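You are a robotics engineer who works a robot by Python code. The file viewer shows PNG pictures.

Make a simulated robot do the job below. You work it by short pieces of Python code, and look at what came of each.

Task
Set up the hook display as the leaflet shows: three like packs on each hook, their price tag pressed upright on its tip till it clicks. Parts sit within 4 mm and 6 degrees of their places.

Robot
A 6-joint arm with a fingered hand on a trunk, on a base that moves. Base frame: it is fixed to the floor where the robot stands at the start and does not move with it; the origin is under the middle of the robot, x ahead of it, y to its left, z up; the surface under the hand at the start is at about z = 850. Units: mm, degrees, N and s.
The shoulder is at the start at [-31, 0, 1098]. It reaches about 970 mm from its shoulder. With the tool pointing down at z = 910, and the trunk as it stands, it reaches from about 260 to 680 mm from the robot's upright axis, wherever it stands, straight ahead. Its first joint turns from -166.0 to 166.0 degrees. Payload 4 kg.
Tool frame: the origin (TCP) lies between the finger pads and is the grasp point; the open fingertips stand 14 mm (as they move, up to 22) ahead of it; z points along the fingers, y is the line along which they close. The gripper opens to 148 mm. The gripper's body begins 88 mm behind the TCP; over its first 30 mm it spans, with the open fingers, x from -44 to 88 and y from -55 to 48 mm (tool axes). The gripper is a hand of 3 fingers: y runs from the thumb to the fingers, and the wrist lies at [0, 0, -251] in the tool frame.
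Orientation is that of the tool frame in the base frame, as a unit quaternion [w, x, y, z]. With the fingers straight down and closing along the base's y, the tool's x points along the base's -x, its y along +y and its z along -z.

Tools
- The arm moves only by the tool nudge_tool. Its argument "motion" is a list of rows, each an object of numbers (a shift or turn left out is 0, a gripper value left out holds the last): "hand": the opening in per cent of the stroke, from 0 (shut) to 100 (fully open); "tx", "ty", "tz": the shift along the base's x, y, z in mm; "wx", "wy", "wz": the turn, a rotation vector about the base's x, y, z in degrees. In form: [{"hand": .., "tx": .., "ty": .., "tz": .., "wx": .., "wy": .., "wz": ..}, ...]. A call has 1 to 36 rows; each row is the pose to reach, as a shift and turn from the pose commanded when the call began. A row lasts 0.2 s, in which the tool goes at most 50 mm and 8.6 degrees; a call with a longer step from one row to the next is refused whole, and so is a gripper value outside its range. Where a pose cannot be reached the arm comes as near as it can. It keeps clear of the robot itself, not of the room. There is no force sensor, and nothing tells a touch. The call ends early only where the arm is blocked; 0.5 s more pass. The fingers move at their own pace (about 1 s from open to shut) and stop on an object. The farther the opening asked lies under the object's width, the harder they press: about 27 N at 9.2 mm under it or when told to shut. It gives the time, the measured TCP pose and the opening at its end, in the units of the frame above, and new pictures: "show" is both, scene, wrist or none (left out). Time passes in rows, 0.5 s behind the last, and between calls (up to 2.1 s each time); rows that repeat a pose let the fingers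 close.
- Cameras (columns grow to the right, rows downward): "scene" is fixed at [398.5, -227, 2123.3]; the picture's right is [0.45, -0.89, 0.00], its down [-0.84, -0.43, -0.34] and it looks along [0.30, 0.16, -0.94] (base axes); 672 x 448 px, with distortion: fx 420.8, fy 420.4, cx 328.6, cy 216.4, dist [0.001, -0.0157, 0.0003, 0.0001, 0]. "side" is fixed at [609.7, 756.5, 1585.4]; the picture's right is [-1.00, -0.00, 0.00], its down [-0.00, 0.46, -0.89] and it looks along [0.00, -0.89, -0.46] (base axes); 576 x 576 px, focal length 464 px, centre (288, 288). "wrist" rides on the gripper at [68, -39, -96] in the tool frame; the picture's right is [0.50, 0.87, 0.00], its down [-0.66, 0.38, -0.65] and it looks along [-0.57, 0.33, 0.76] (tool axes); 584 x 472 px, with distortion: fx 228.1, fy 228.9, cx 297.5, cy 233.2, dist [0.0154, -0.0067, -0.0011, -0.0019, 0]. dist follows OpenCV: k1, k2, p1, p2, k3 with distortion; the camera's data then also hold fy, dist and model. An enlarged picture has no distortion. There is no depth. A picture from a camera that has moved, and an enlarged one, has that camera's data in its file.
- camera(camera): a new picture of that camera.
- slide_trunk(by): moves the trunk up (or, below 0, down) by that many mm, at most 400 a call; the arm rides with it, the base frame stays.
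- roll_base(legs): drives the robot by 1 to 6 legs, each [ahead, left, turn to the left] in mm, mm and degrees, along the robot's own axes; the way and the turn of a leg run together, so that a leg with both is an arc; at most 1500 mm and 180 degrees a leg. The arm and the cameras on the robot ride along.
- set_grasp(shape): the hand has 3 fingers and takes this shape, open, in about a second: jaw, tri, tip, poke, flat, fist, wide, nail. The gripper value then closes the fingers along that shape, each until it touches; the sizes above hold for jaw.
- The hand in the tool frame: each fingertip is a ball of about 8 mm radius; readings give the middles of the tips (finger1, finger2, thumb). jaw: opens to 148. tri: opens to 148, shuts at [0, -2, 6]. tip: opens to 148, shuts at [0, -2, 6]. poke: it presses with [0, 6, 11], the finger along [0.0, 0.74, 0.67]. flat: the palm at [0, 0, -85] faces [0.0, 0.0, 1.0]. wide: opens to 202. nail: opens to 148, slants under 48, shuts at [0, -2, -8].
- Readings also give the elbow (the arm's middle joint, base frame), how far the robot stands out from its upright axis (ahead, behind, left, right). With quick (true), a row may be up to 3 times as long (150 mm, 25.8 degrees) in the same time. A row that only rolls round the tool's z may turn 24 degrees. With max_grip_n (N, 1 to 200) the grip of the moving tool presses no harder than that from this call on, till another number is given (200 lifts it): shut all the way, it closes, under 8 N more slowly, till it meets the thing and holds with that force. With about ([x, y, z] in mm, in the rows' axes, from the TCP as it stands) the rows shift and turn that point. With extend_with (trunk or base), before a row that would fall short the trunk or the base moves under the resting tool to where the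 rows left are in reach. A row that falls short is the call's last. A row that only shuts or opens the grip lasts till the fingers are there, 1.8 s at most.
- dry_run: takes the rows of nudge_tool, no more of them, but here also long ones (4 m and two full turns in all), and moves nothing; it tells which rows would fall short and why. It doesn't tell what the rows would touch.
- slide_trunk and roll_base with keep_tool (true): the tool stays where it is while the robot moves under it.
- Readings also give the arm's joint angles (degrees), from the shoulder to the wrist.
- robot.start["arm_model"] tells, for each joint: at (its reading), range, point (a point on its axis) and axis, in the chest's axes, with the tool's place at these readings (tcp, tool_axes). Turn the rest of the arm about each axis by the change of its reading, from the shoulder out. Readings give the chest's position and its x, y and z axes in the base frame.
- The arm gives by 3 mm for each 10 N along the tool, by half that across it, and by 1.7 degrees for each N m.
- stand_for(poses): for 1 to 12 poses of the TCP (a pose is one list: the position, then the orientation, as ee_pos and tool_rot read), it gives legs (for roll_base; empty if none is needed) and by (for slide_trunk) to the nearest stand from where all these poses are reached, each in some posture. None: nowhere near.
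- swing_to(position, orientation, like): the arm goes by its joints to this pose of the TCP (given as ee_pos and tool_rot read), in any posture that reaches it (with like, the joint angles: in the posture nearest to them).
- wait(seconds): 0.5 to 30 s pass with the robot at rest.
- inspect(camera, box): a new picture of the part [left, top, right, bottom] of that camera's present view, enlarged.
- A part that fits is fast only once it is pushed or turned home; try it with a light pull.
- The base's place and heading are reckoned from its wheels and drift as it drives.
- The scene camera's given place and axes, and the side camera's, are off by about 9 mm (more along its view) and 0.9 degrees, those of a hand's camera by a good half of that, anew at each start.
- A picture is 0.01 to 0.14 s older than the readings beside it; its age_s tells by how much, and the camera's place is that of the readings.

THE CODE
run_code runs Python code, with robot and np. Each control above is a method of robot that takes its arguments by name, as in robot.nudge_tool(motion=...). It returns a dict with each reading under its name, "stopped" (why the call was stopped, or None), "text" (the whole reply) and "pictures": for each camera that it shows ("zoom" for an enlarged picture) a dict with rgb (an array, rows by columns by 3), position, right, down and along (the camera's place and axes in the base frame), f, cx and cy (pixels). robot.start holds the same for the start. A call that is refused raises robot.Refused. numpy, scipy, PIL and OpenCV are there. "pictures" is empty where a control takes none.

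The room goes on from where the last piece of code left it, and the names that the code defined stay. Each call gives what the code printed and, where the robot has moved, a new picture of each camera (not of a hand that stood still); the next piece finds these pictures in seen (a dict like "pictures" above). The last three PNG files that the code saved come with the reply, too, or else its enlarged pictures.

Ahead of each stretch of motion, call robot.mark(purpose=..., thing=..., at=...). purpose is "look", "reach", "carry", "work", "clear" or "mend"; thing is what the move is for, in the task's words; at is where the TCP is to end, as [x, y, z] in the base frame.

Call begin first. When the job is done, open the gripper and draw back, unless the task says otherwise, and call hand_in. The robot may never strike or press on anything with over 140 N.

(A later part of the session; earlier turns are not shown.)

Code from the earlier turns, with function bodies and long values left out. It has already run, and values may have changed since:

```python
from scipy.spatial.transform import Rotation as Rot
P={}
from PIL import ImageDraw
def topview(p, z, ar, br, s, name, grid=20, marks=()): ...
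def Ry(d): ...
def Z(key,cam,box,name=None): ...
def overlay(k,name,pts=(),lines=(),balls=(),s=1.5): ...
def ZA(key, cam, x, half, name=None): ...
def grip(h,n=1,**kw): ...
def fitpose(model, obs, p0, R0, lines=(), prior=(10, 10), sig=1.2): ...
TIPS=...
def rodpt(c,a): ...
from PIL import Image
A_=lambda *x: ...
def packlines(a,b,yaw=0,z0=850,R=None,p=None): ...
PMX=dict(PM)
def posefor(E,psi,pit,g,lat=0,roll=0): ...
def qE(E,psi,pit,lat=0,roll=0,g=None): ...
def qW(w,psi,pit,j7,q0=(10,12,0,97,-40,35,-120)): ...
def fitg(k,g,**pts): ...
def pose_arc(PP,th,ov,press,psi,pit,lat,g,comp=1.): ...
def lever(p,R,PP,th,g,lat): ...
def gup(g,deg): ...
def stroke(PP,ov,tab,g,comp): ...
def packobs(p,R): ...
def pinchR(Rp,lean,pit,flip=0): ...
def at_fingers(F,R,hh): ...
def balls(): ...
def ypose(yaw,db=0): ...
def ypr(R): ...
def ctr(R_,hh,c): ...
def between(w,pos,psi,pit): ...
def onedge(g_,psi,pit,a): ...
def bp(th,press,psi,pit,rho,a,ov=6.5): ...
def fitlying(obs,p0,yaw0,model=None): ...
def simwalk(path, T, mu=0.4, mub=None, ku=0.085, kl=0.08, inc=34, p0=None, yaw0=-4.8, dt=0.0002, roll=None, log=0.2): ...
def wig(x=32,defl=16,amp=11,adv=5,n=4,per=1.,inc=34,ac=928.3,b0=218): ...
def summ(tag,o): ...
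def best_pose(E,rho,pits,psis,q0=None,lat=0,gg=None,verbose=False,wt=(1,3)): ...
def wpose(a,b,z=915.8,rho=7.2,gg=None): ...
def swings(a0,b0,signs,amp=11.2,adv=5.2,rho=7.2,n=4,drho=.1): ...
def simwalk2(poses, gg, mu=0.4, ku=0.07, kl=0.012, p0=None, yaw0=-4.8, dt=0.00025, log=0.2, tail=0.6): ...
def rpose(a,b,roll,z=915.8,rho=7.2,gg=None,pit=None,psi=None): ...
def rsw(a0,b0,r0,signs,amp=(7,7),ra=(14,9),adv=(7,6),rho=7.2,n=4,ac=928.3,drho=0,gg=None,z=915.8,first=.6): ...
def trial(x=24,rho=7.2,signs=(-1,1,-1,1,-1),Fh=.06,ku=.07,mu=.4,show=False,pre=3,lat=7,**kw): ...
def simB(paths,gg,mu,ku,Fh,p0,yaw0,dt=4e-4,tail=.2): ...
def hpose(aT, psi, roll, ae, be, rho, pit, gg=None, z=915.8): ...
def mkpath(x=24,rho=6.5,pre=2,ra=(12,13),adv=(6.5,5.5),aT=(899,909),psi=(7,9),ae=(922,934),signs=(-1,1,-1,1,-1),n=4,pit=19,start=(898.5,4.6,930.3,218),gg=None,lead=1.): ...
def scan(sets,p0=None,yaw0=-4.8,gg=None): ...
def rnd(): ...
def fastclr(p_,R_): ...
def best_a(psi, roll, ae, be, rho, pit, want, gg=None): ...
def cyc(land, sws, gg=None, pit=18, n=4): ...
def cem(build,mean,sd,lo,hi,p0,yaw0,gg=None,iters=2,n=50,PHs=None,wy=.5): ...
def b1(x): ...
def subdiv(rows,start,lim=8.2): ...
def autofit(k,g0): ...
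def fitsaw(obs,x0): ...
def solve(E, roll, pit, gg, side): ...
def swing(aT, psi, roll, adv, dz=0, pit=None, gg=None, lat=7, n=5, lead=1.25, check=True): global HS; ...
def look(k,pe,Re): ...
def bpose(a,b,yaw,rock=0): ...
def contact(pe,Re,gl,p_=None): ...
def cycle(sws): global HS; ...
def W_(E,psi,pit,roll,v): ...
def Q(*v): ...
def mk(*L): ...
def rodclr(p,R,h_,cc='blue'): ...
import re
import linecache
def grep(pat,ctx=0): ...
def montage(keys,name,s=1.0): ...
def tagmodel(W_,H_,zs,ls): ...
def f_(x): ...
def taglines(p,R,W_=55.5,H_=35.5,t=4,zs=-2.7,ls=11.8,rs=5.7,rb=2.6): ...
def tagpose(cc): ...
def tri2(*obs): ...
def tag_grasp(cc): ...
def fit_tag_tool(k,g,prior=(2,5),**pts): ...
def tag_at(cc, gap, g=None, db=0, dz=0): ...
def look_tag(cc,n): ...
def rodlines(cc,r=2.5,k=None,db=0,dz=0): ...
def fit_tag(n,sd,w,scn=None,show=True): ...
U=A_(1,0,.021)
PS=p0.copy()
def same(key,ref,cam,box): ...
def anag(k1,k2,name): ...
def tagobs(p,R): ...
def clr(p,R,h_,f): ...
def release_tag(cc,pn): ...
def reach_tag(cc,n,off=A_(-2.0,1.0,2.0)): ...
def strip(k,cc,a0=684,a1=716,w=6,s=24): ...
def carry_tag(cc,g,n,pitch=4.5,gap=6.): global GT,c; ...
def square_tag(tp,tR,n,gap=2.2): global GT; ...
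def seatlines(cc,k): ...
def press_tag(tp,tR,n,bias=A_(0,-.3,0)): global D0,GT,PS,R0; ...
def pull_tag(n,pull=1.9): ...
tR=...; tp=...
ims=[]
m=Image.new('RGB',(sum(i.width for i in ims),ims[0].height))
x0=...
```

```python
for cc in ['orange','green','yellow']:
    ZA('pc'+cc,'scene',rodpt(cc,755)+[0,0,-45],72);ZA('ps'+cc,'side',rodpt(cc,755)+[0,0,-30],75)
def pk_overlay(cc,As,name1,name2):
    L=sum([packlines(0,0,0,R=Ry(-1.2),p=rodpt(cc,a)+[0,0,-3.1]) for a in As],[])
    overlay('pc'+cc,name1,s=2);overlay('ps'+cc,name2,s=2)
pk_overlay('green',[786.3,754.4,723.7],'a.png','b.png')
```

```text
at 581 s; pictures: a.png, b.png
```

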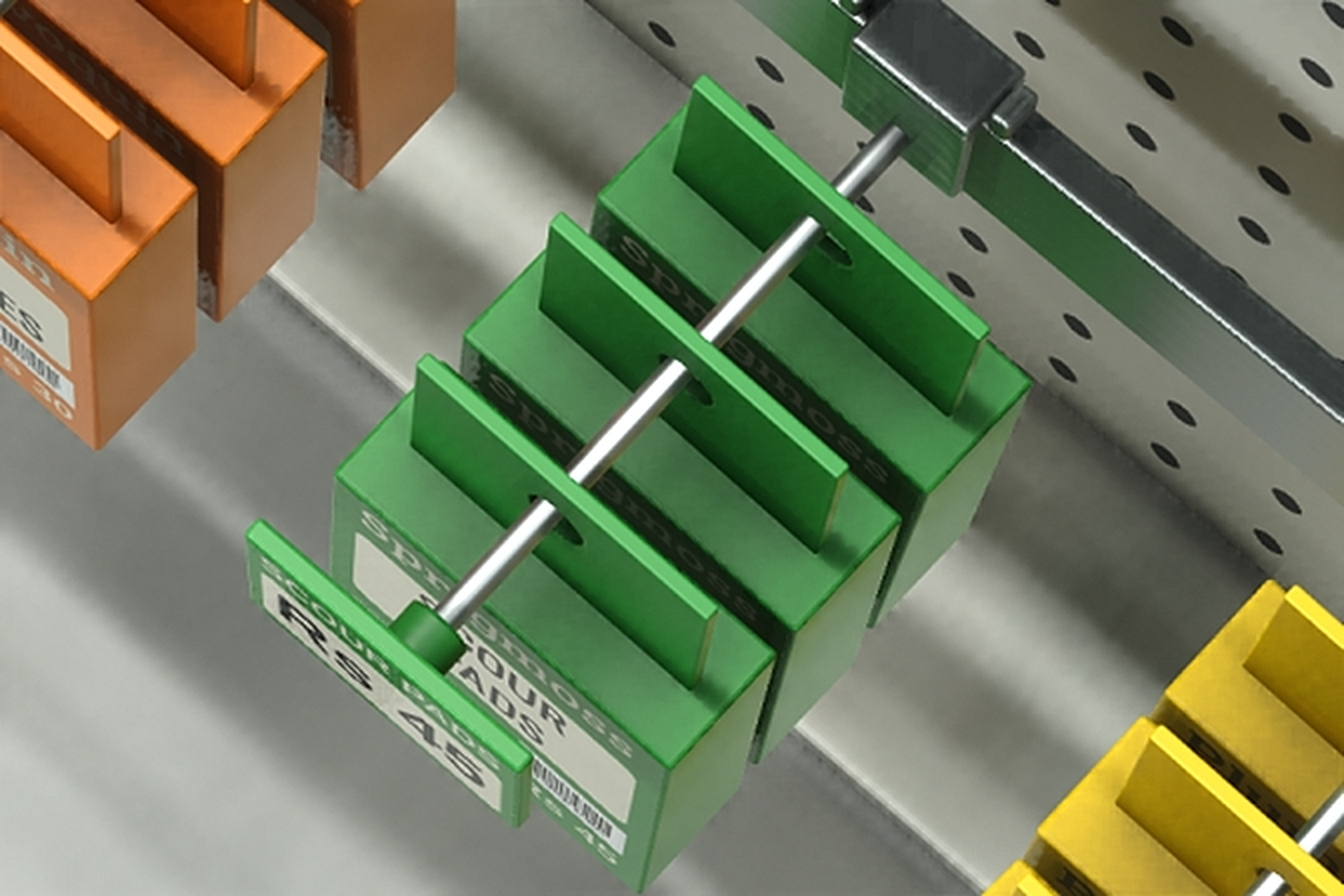

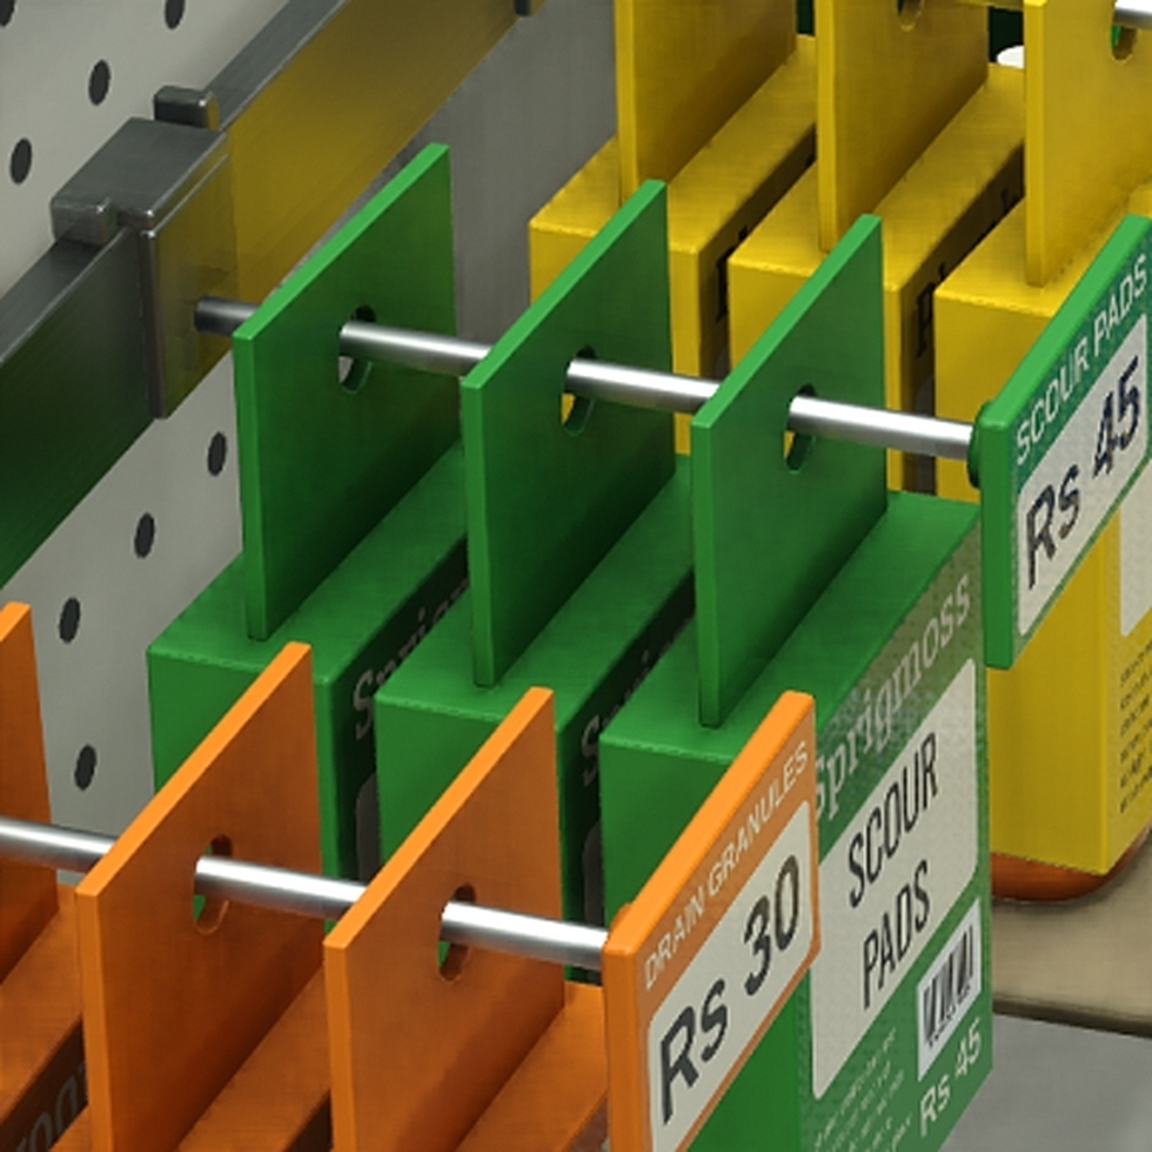

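```python
def pkfit(cc,a,scn,sd):
    p_,R_=fitpose(PMX,mk(('pc'+cc,2,scn),('ps'+cc,2,sd)),rodpt(cc,a)-[0,0,3],np.eye(3))
    ce=p_+R_@[0,0,-73];mid=p_+R_@[0,0,-51];print('   ',cc,a,'hole err',np.round(p_-[a,TIPS[cc][1],rodpt(cc,a)[2]-3.1],1),'body centre err',np.round(ce-[a,TIPS[cc][1],rodpt(cc,a)[2]-76.1],1),'angle',round(np.degrees(Rot.from_matrix(R_).magnitude()),1));return p_,R_
pkfit('green',784,dict(TL=(703,78),TR=(984,334),tabR=(956,410),BFL=(597,200),BFR=(923,492),BBR=(1032,381),LFR=(873,628),LBR=(969,528)),dict(TL=(243,334),TR=(440,147),tabL=(257,637),BBL=(147,652),BFL=(332,682)))
pkfit('green',753,dict(TL=(559,217),TR=(842,470),tabR=(823,546),BFL=(464,336),BFR=(793,630),BBR=(901,519),LFR=(757,763)),dict(TL=(471,386),TR=(656,182),tabL=(484,685),BBL=(376,699)))
pkfit('green',722,dict(TL=(424,359),TR=(712,613),tabR=(697,683),BFL=(335,471),BFR=(667,770),BBR=(776,658),LFR=(641,893)),dict(TL=(702,425),TR=(871,216),tabL=(710,725),BBL=(602,737)))
overlay('pcorange','a.png',s=2);overlay('psorange','b.png',s=2);overlay('pcyellow','c.png',s=2)
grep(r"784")
```

```text
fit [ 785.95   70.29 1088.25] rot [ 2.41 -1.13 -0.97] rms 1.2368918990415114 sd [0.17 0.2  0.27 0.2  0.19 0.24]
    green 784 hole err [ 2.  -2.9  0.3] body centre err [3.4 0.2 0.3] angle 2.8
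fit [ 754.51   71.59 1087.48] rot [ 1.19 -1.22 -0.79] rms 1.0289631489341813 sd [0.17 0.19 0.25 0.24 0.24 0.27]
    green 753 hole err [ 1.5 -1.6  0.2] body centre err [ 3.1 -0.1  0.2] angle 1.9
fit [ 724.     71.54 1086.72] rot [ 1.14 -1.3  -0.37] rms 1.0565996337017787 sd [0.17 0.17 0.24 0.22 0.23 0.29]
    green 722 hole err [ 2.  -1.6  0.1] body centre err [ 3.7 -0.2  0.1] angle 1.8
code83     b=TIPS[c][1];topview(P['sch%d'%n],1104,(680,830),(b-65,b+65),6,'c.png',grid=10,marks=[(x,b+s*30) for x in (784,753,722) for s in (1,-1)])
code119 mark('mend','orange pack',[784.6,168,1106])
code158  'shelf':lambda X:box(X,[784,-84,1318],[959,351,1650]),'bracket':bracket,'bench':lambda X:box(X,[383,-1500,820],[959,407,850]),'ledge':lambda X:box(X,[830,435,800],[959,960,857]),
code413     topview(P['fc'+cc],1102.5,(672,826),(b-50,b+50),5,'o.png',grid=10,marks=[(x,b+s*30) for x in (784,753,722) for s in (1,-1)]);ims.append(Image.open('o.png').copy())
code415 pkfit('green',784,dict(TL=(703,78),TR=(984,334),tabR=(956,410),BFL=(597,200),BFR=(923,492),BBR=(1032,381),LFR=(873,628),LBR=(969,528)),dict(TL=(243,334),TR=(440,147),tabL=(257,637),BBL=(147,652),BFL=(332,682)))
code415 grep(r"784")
at 581 s; pictures: a.png, b.png, c.png
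```

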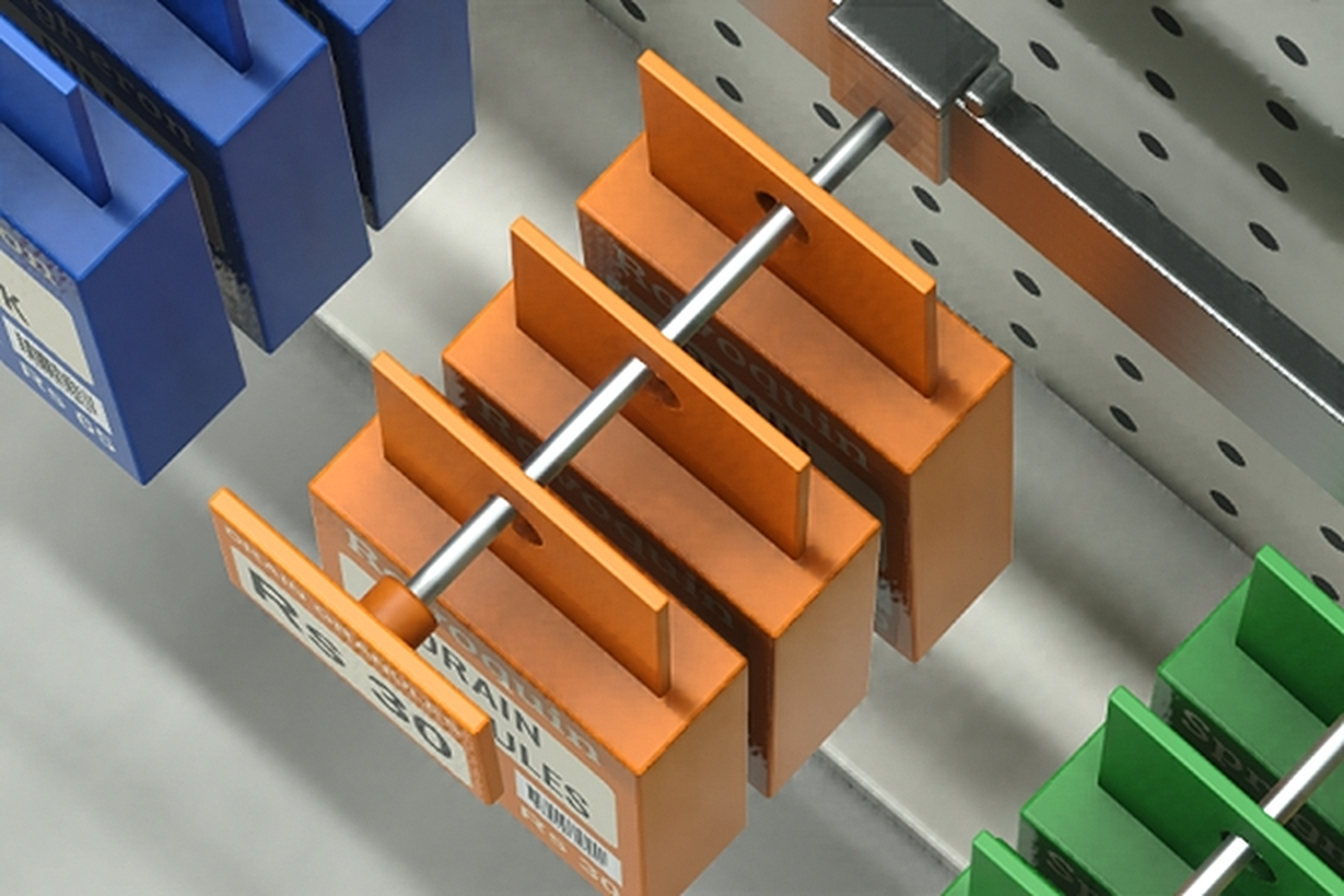

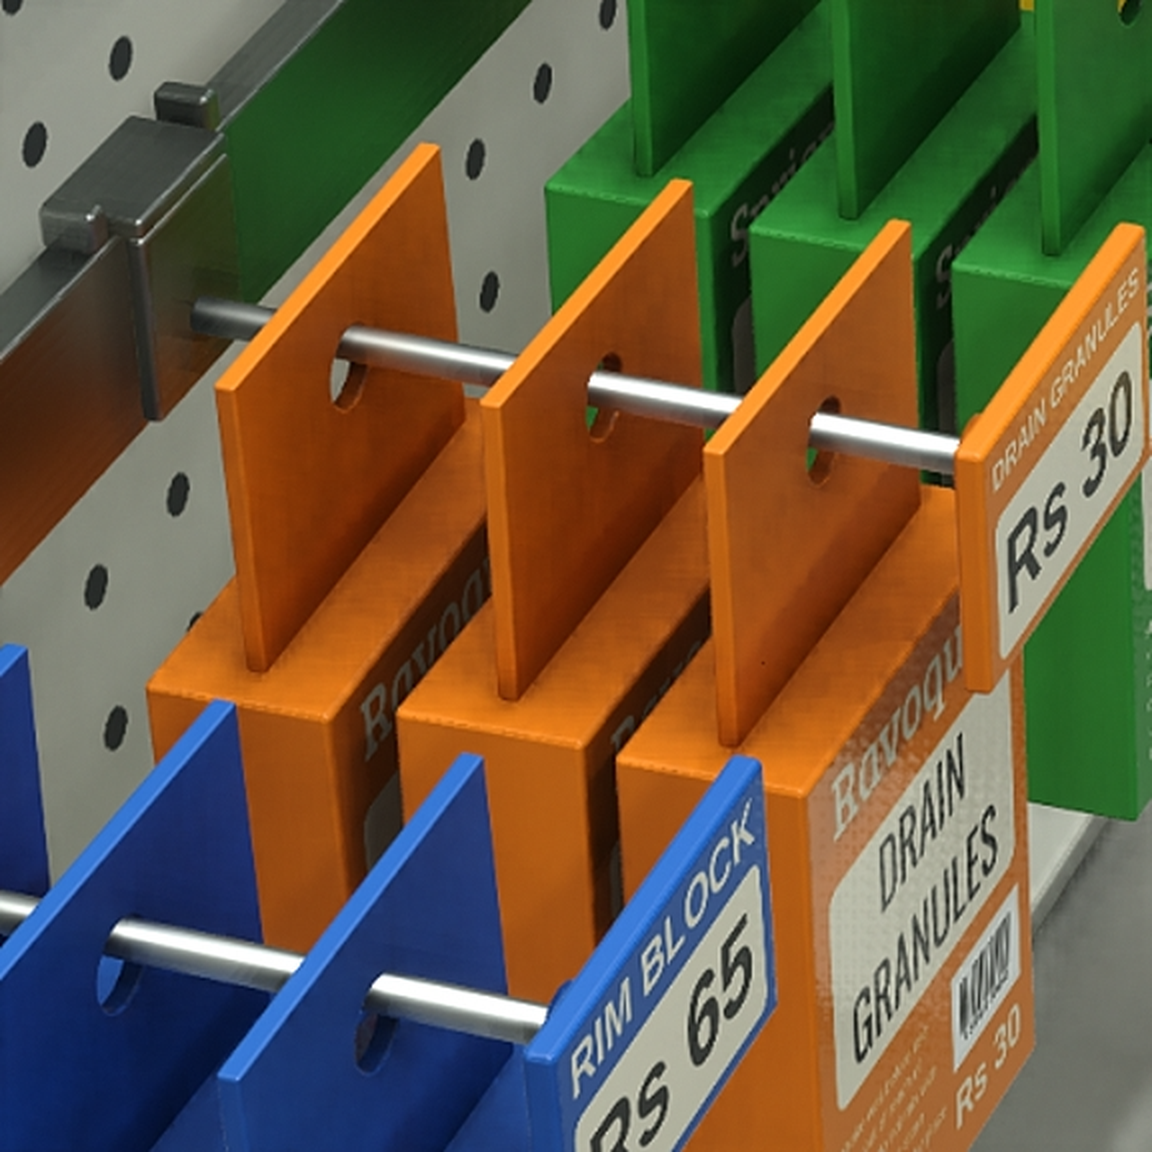

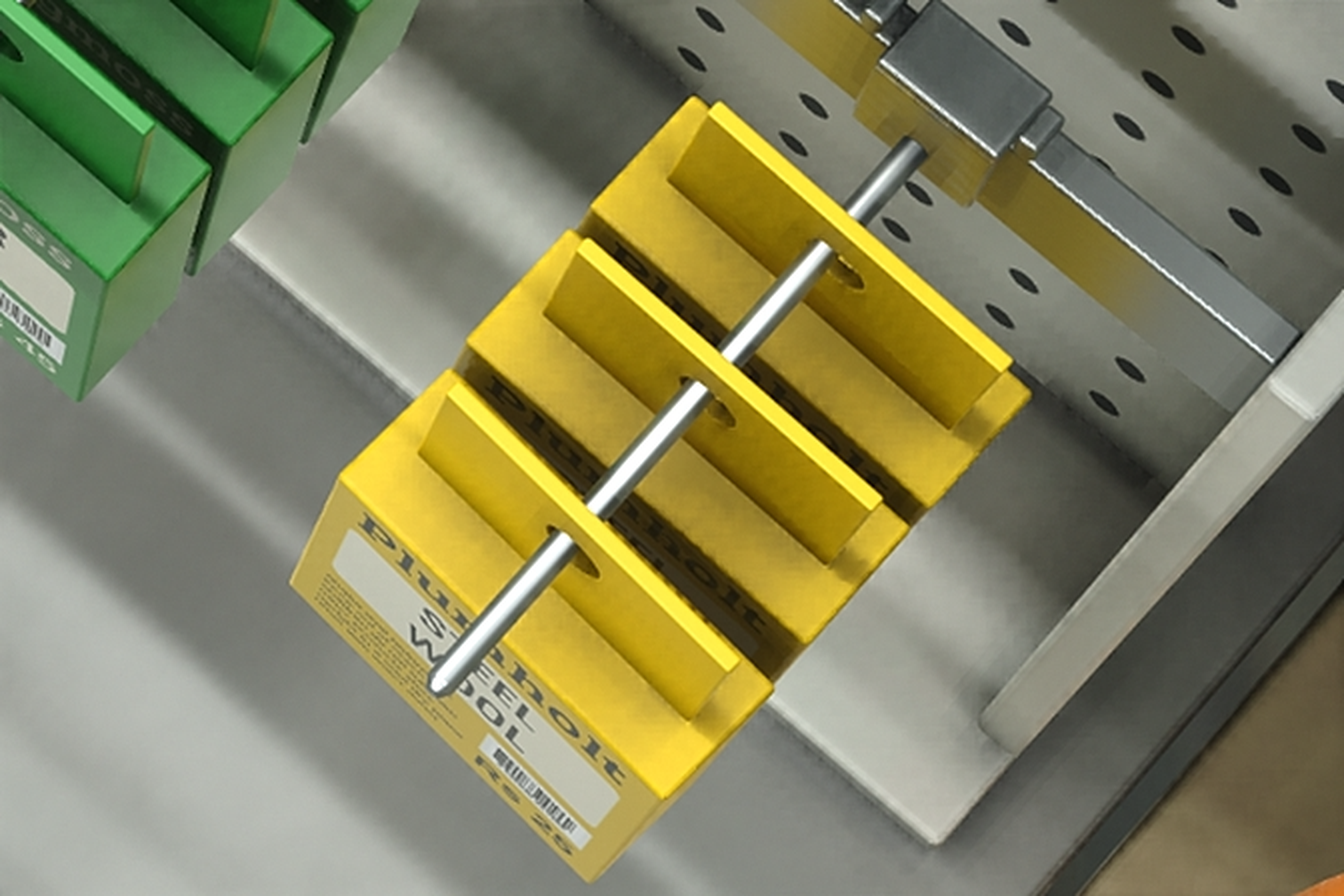

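```python
print([k for k in P if not re.match(r'(w|sd|sc|sdh|sch)\d',k)])
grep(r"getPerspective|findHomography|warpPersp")
Z('lfA','scene',[385,152,452,204]);overlay('lfA','a.png',s=2)
Z('lfB','side',[178,132,222,180]);overlay('lfB','b.png',s=2)
```

```text
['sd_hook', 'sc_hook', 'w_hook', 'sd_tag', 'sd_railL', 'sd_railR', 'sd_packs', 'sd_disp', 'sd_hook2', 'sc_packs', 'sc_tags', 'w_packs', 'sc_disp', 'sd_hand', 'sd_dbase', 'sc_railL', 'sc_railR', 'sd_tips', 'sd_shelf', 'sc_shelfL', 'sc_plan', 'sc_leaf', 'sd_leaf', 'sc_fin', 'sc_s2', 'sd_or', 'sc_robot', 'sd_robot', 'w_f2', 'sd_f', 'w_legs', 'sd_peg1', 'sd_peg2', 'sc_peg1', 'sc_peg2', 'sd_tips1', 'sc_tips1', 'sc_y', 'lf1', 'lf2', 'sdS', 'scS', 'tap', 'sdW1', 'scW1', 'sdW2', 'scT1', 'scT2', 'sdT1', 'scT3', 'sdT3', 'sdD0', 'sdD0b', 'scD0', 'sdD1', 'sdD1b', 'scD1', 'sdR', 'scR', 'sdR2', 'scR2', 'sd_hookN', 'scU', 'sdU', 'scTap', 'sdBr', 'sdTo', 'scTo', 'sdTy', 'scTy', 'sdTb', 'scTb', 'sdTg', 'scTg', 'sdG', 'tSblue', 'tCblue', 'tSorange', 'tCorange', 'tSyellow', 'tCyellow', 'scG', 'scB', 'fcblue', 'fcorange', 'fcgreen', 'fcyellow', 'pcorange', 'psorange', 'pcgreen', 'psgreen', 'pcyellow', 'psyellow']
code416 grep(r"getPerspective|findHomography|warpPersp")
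at 581 s; pictures: a.png, b.png
```

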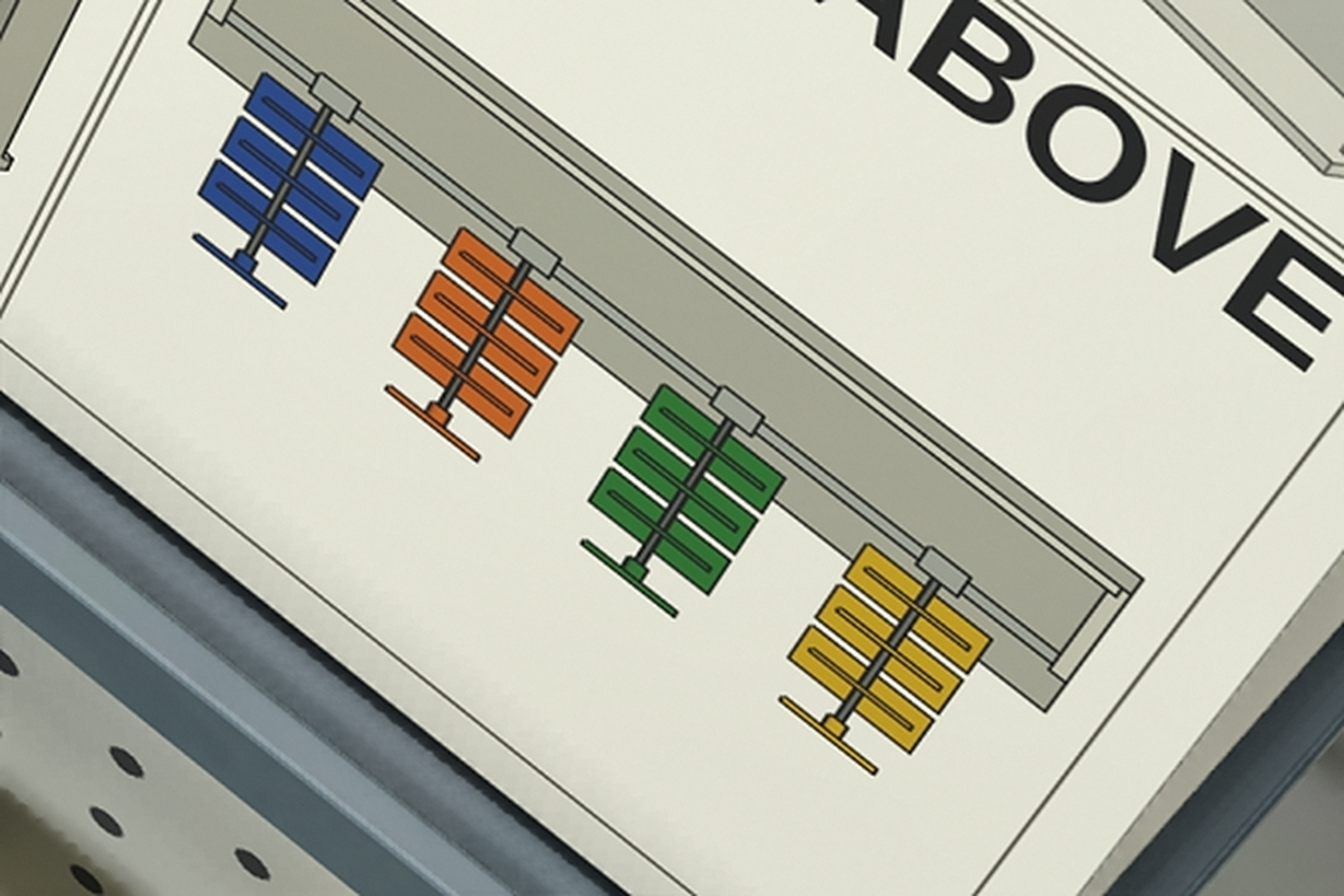

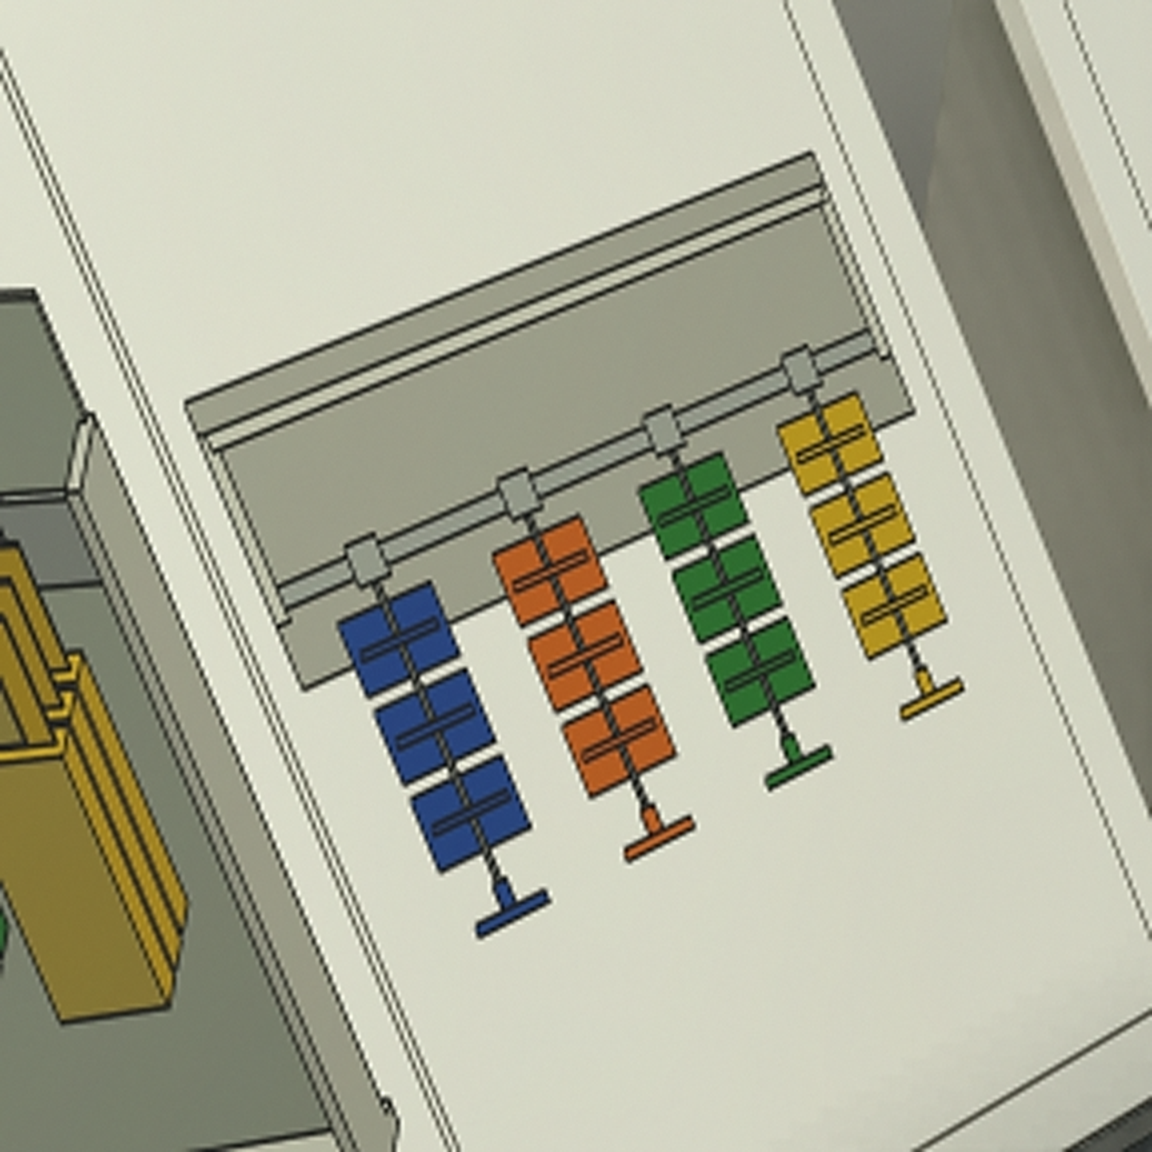

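```python
import cv2
bs=[313.5,193.5,73.5,-46.5]
src=np.array([(336,96),(534,253),(738,411),(944,571),(240,271),(433,424),(629,579),(828,735)],float)/2
dst=np.array([(812,b) for b in bs]+[(685.9,b) for b in bs],float)
s_=8;uvd=np.c_[(370-dst[:,1])*s_,(890-dst[:,0])*s_]
Hm,_=cv2.findHomography(src-.25,uvd,0)
im=cv2.warpPerspective(P['lfA']['rgb'],Hm,(int(480*s_),int(220*s_)),flags=cv2.INTER_CUBIC)
from scipy.signal import find_peaks
def prof(offs):
    o=[]
    for b in bs:
        cs=np.concatenate([np.arange(int((370-b-x1)*s_),int((370-b-x0)*s_)) for x0,x1 in offs]);o.append(im[:,cs].astype(float).max(2).mean(1))
    return np.array(o)
aa=890-np.arange(im.shape[0])/s_
import matplotlib;matplotlib.use('Agg');import matplotlib.pyplot as plt
fig,ax=plt.subplots(2,1,figsize=(18,9))
for j,offs in enumerate([[(15,24),(-24,-15)],[(7,10),(-10,-7)]]):
    pr=prof(offs)
    for i in range(4):
        ax[j].plot(aa,pr[i]);pk_,_=find_peaks(-pr[i],prominence=6);print(j,i,np.round(aa[pk_],1))
    ax[j].set_xticks(np.arange(670,890,5));ax[j].grid()
plt.tight_layout();plt.savefig('a.png',dpi=80)
Image.fromarray(im).resize((1440,660)).save('b.png')
```

```text
Traceback (most recent call last):
  File "code417", line 15, in <module>
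    import matplotlib;matplotlib.use('Agg');import matplotlib.pyplot as plt
    ^^^^^^^^^^^^^^^^^
ModuleNotFoundError: No module named 'matplotlib'
at 581 s; pictures: none, as the robot has not moved
```

```python
for j,offs in enumerate([[(15,24),(-24,-15)],[(7,10),(-10,-7)]]):
    pr=prof(offs)
    for i in range(4):
        pk_,_=find_peaks(-pr[i],prominence=6);print(j,i,np.round(aa[pk_],1))
I=Image.fromarray(im);d=ImageDraw.Draw(I)
for a in (784,753,722,685.9,805,819):
    for b in bs: d.line([(370-b-46)*s_,(890-a)*s_,(370-b-38)*s_,(890-a)*s_],fill='red',width=2)
I.crop((int(110*s_),int(50*s_),int(360*s_),int(220*s_))).resize((1500,1020),Image.LANCZOS).save('b.png')
```

```text
0 0 [880.5 876.6 869.  862.8 815.2 811.4 807.6 800.8 796.5 785.1 782.1 771.2 765.5 754.6 751.2 740.4 734.6 723.8 720.9 709.5 704.9 687.8 684.5]
0 1 [880.6 873.1 869.2 862.9 819.5 815.4 811.6 807.8 800.9 796.9 792.9 785.4 782.2 771.2 765.9 762.  754.9 751.4 747.5 740.4 735.  723.9 720.9 713.4 709.5 692.6
 688.1 684.4]
0 2 [880.9 877.1 869.5 863.1 819.6 815.6 811.8 808.  801.1 796.9 785.5 782.4 771.6 765.9 755.  751.5 740.8 734.9 724.1 721.  709.8 692.6 688.  684.6]
0 3 [881.1 877.2 869.6 863.4 819.8 815.8 812.  808.1 801.2 797.2 789.6 785.8 782.6 775.4 771.5 766.2 762.2 755.1 751.8 747.8 740.6 735.2 728.4 724.2 721.1 717.1
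 709.6 692.6 688.4 684.5]
1 0 [880.5 876.5 869.  862.8 822.6 818.5 809.  804.4 800.6 796.6 785.1 782.1 771.2 765.5 754.6 751.2 740.4 734.6 723.8 720.9 709.5 692.6 687.8 684.5]
1 1 [880.6 877.  869.2 862.9 822.9 818.6 814.6 804.5 800.6 796.9 789.4 785.4 782.2 778.4 771.2 765.9 762.1 754.9 751.4 747.5 740.4 734.9 723.9 720.9 713.5 709.5
 694.2 688.1 684.4]
1 2 [880.9 877.  869.5 866.2 863.1 859.4 818.9 808.8 804.8 800.9 796.9 792.9 785.5 782.4 771.6 765.9 755.  751.5 740.8 734.9 724.1 721.  709.8 705.1 696.  688.
 684.6]
1 3 [881.1 877.2 869.8 863.4 859.5 819.1 809.  804.9 801.  797.2 793.  785.8 782.5 778.9 771.5 766.2 762.5 755.1 751.8 747.8 740.6 735.2 731.  724.2 721.1 713.6
 709.6 696.2 688.4 684.5]
at 581 s; pictures: b.png
```

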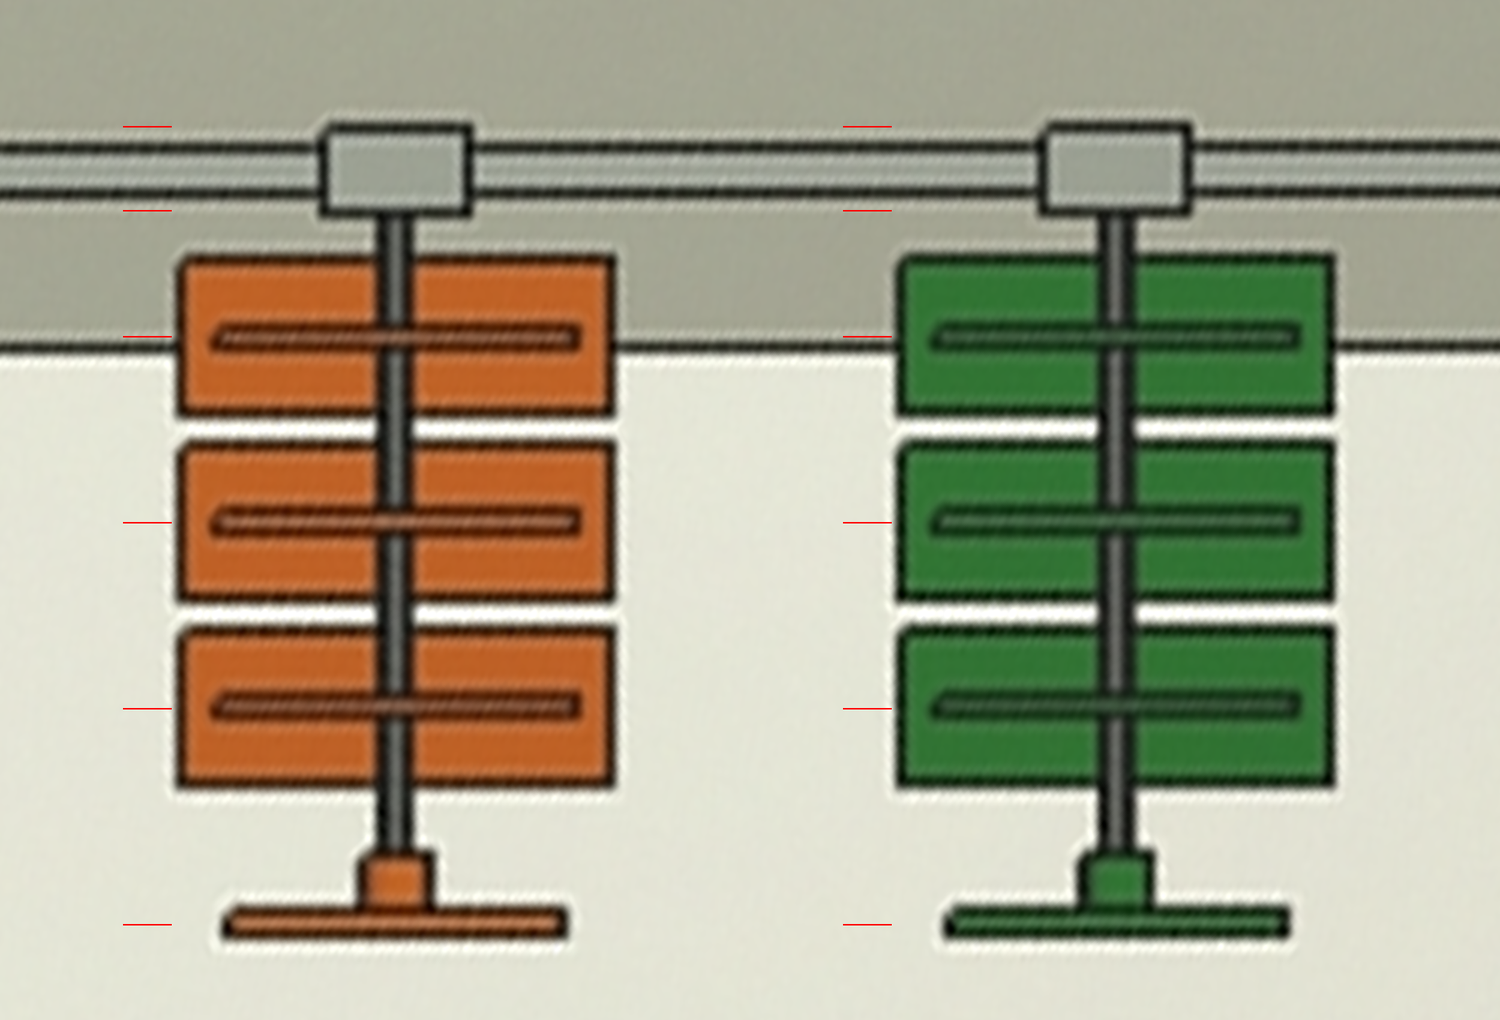

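```python
pkfit('orange',784.3,dict(TL=(644,54),TR=(929,288),tabR=(933,394),BFL=(578,206),BFR=(910,475),BBR=(1014,363),LFR=(916,663),LBR=(1014,558)),dict(TL=(226,385),TR=(430,146),tabL=(258,670),BBL=(146,689),BFL=(330,717)))
pkfit('orange',753.2,dict(TL=(518,223),TR=(804,464),tabR=(800,555),BFL=(443,357),BFR=(775,640),BBR=(880,523),LFR=(770,798),LBR=(870,692)),dict(TL=(491,403),TR=(682,182),tabL=(509,698),BBL=(397,714),BFL=(584,744)))
pkfit('orange',722.2,dict(TL=(379,356),TR=(664,604),tabR=(665,692),BFL=(310,487),BFR=(640,776),BBR=(747,660),LBR=(745,825)),dict(TL=(714,450),TR=(900,222),tabL=(731,744),BBL=(616,760),BFL=(806,795)))
overlay('psyellow','b.png',s=2)
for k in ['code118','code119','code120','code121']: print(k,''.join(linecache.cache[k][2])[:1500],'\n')
```

```text
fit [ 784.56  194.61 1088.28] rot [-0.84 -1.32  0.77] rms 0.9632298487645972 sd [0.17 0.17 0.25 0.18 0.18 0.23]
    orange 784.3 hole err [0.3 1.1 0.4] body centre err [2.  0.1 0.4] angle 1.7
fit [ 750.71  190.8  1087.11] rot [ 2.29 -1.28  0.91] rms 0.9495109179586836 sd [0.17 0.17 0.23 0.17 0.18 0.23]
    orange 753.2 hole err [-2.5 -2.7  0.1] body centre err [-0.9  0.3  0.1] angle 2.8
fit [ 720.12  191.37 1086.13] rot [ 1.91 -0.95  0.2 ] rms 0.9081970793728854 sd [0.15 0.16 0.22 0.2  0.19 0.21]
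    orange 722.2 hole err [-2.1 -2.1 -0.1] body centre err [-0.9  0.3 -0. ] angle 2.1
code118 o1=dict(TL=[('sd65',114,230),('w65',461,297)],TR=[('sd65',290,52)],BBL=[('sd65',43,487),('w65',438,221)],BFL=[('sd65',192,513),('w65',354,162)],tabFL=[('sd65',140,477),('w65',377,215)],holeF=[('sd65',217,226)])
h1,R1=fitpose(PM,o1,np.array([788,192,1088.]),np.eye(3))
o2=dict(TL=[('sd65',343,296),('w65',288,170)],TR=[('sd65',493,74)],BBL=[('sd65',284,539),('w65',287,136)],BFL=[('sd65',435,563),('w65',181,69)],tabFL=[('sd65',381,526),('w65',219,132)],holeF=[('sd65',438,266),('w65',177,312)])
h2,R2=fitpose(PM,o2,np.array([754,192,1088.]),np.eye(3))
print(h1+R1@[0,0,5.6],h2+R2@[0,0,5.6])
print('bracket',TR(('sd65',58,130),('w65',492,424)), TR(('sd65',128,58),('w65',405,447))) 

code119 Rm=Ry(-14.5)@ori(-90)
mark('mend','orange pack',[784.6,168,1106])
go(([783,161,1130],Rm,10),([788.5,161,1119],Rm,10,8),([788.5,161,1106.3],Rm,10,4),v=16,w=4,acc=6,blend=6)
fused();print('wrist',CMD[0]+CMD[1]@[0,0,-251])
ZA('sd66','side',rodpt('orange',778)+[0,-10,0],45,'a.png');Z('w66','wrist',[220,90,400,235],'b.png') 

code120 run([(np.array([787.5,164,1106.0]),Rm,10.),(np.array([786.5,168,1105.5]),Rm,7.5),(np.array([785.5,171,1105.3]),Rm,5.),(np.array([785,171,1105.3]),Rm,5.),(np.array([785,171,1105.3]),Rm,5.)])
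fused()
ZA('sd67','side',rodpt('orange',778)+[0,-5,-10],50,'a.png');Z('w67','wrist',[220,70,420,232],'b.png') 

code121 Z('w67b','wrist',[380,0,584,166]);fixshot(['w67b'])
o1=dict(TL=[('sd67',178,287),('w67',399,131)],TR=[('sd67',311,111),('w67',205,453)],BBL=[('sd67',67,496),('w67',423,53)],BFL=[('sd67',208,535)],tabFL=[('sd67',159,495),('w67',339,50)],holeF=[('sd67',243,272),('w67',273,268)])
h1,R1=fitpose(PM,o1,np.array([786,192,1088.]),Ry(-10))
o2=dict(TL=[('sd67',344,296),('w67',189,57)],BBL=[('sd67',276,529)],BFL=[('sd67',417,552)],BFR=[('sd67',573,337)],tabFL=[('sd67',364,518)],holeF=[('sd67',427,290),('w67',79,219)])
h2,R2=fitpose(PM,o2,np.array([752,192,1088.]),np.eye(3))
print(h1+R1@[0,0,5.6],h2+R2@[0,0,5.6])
at 581 s; pictures: b.png
```

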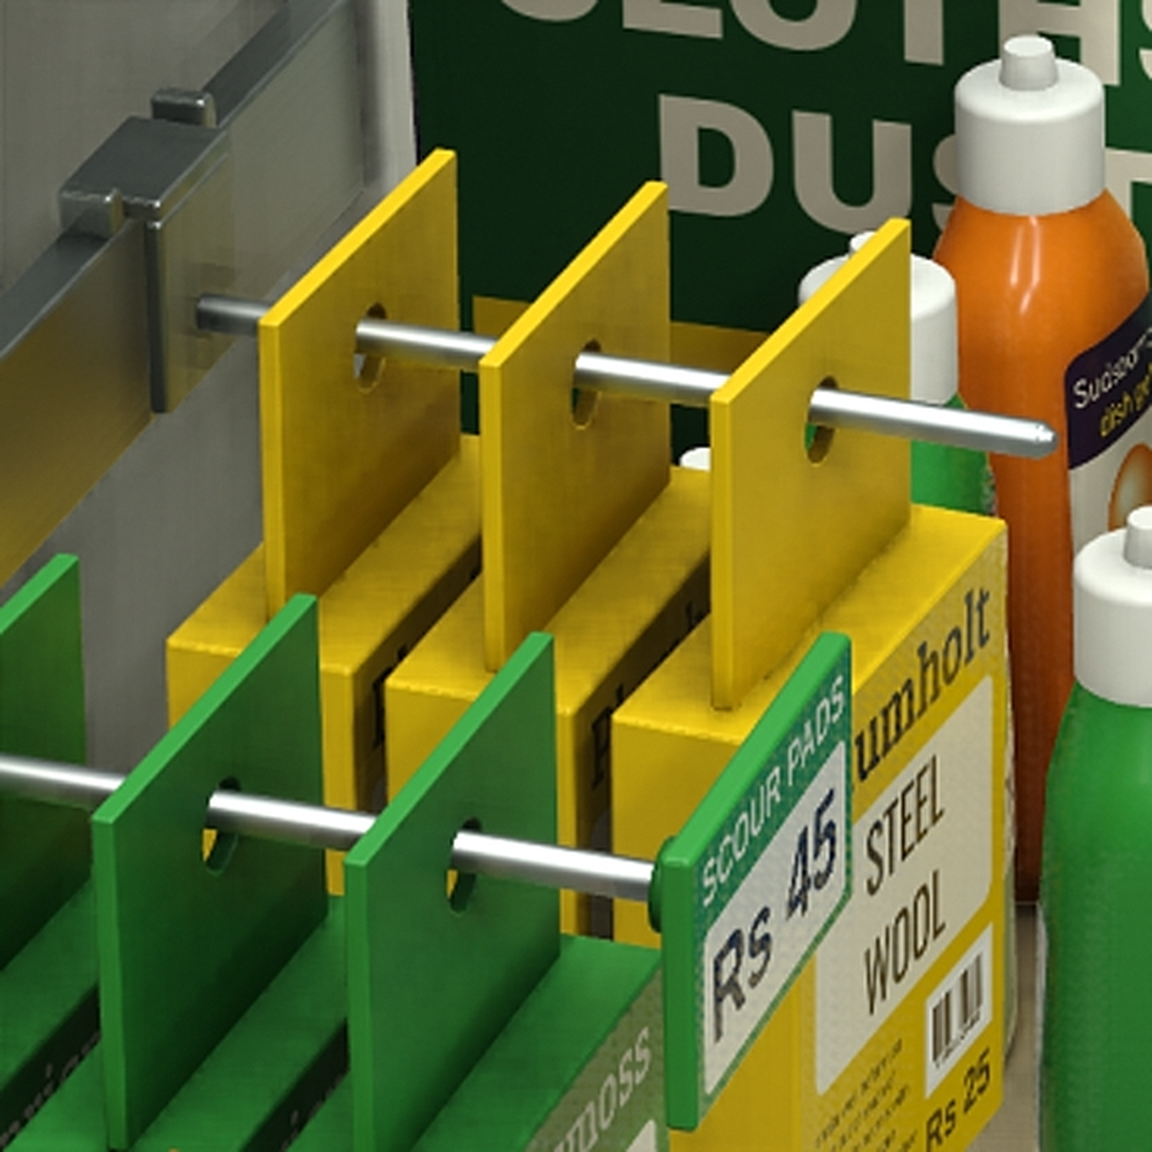

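```python
pkfit('yellow',784.3,dict(TL=(714,105),TR=(1009,366),BBL=(695,96),BFL=(590,207),BFR=(926,510),BBR=(1032,396)),dict(TL=(269,322),TR=(447,151),BBL=(166,644),BFL=(351,672)))
pkfit('yellow',753.2,dict(TL=(585,242),TR=(878,505),BBL=(571,230),BFL=(466,342),BFR=(804,643),BBR=(908,526)),dict(TL=(489,364),TR=(658,184),BBL=(385,684),BFL=(574,713),tabL=(494,671)))
pkfit('yellow',722.2,dict(TL=(455,390),TR=(734,666),BBL=(449,369),BFL=(341,476),BFR=(667,801),BBR=(774,689),LFL=(289,583),LFR=(590,885)),dict(TL=(720,401),TR=(901,221),BBL=(612,719),BFR=(1006,523),tabL=(723,708)))
```

```text
fit [ 784.07  -50.19 1088.3 ] rot [ 2.26 -0.66 -1.19] rms 0.670643740260319 sd [0.18 0.2  0.27 0.36 0.36 0.25]
    yellow 784.3 hole err [-0.2 -2.9  0.3] body centre err [ 0.6 -0.1  0.4] angle 2.6
fit [ 754.09  -49.3  1087.45] rot [ 1.82 -0.76 -0.9 ] rms 0.996641409691144 sd [0.15 0.18 0.25 0.34 0.34 0.25]
    yellow 753.2 hole err [ 0.9 -2.1  0.2] body centre err [1.9 0.3 0.2] angle 2.2
fit [ 721.95  -49.41 1086.36] rot [ 1.76 -1.09 -3.68] rms 0.9611773500634798 sd [0.16 0.19 0.21 0.15 0.16 0.22]
    yellow 722.2 hole err [-0.3 -2.2 -0.2] body centre err [ 1.2  0.  -0.1] angle 4.2
at 581 s; pictures: none, as the robot has not moved
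```

```python
grip(0,n=3,max_grip_n=22)
Z('w176','wrist',[245,145,385,280]);overlay('w176','b.png',s=2)
```

```text
t 583.2 rows 3 tcp [426.89 263.65 875.3 ] err [ 3.87 -0.99 -1.3 ] [-0.16 -0.02 -0.08] gap 5.0 tips [[9.0, 4.9, 5.7], [-10.1, 5.8, 5.9], [-0.1, -8.8, 5.0]] q [-23.  15.   0. 134.  -9.  23.  32.]
at 583 s; pictures: scene, wrist, side, b.png
```

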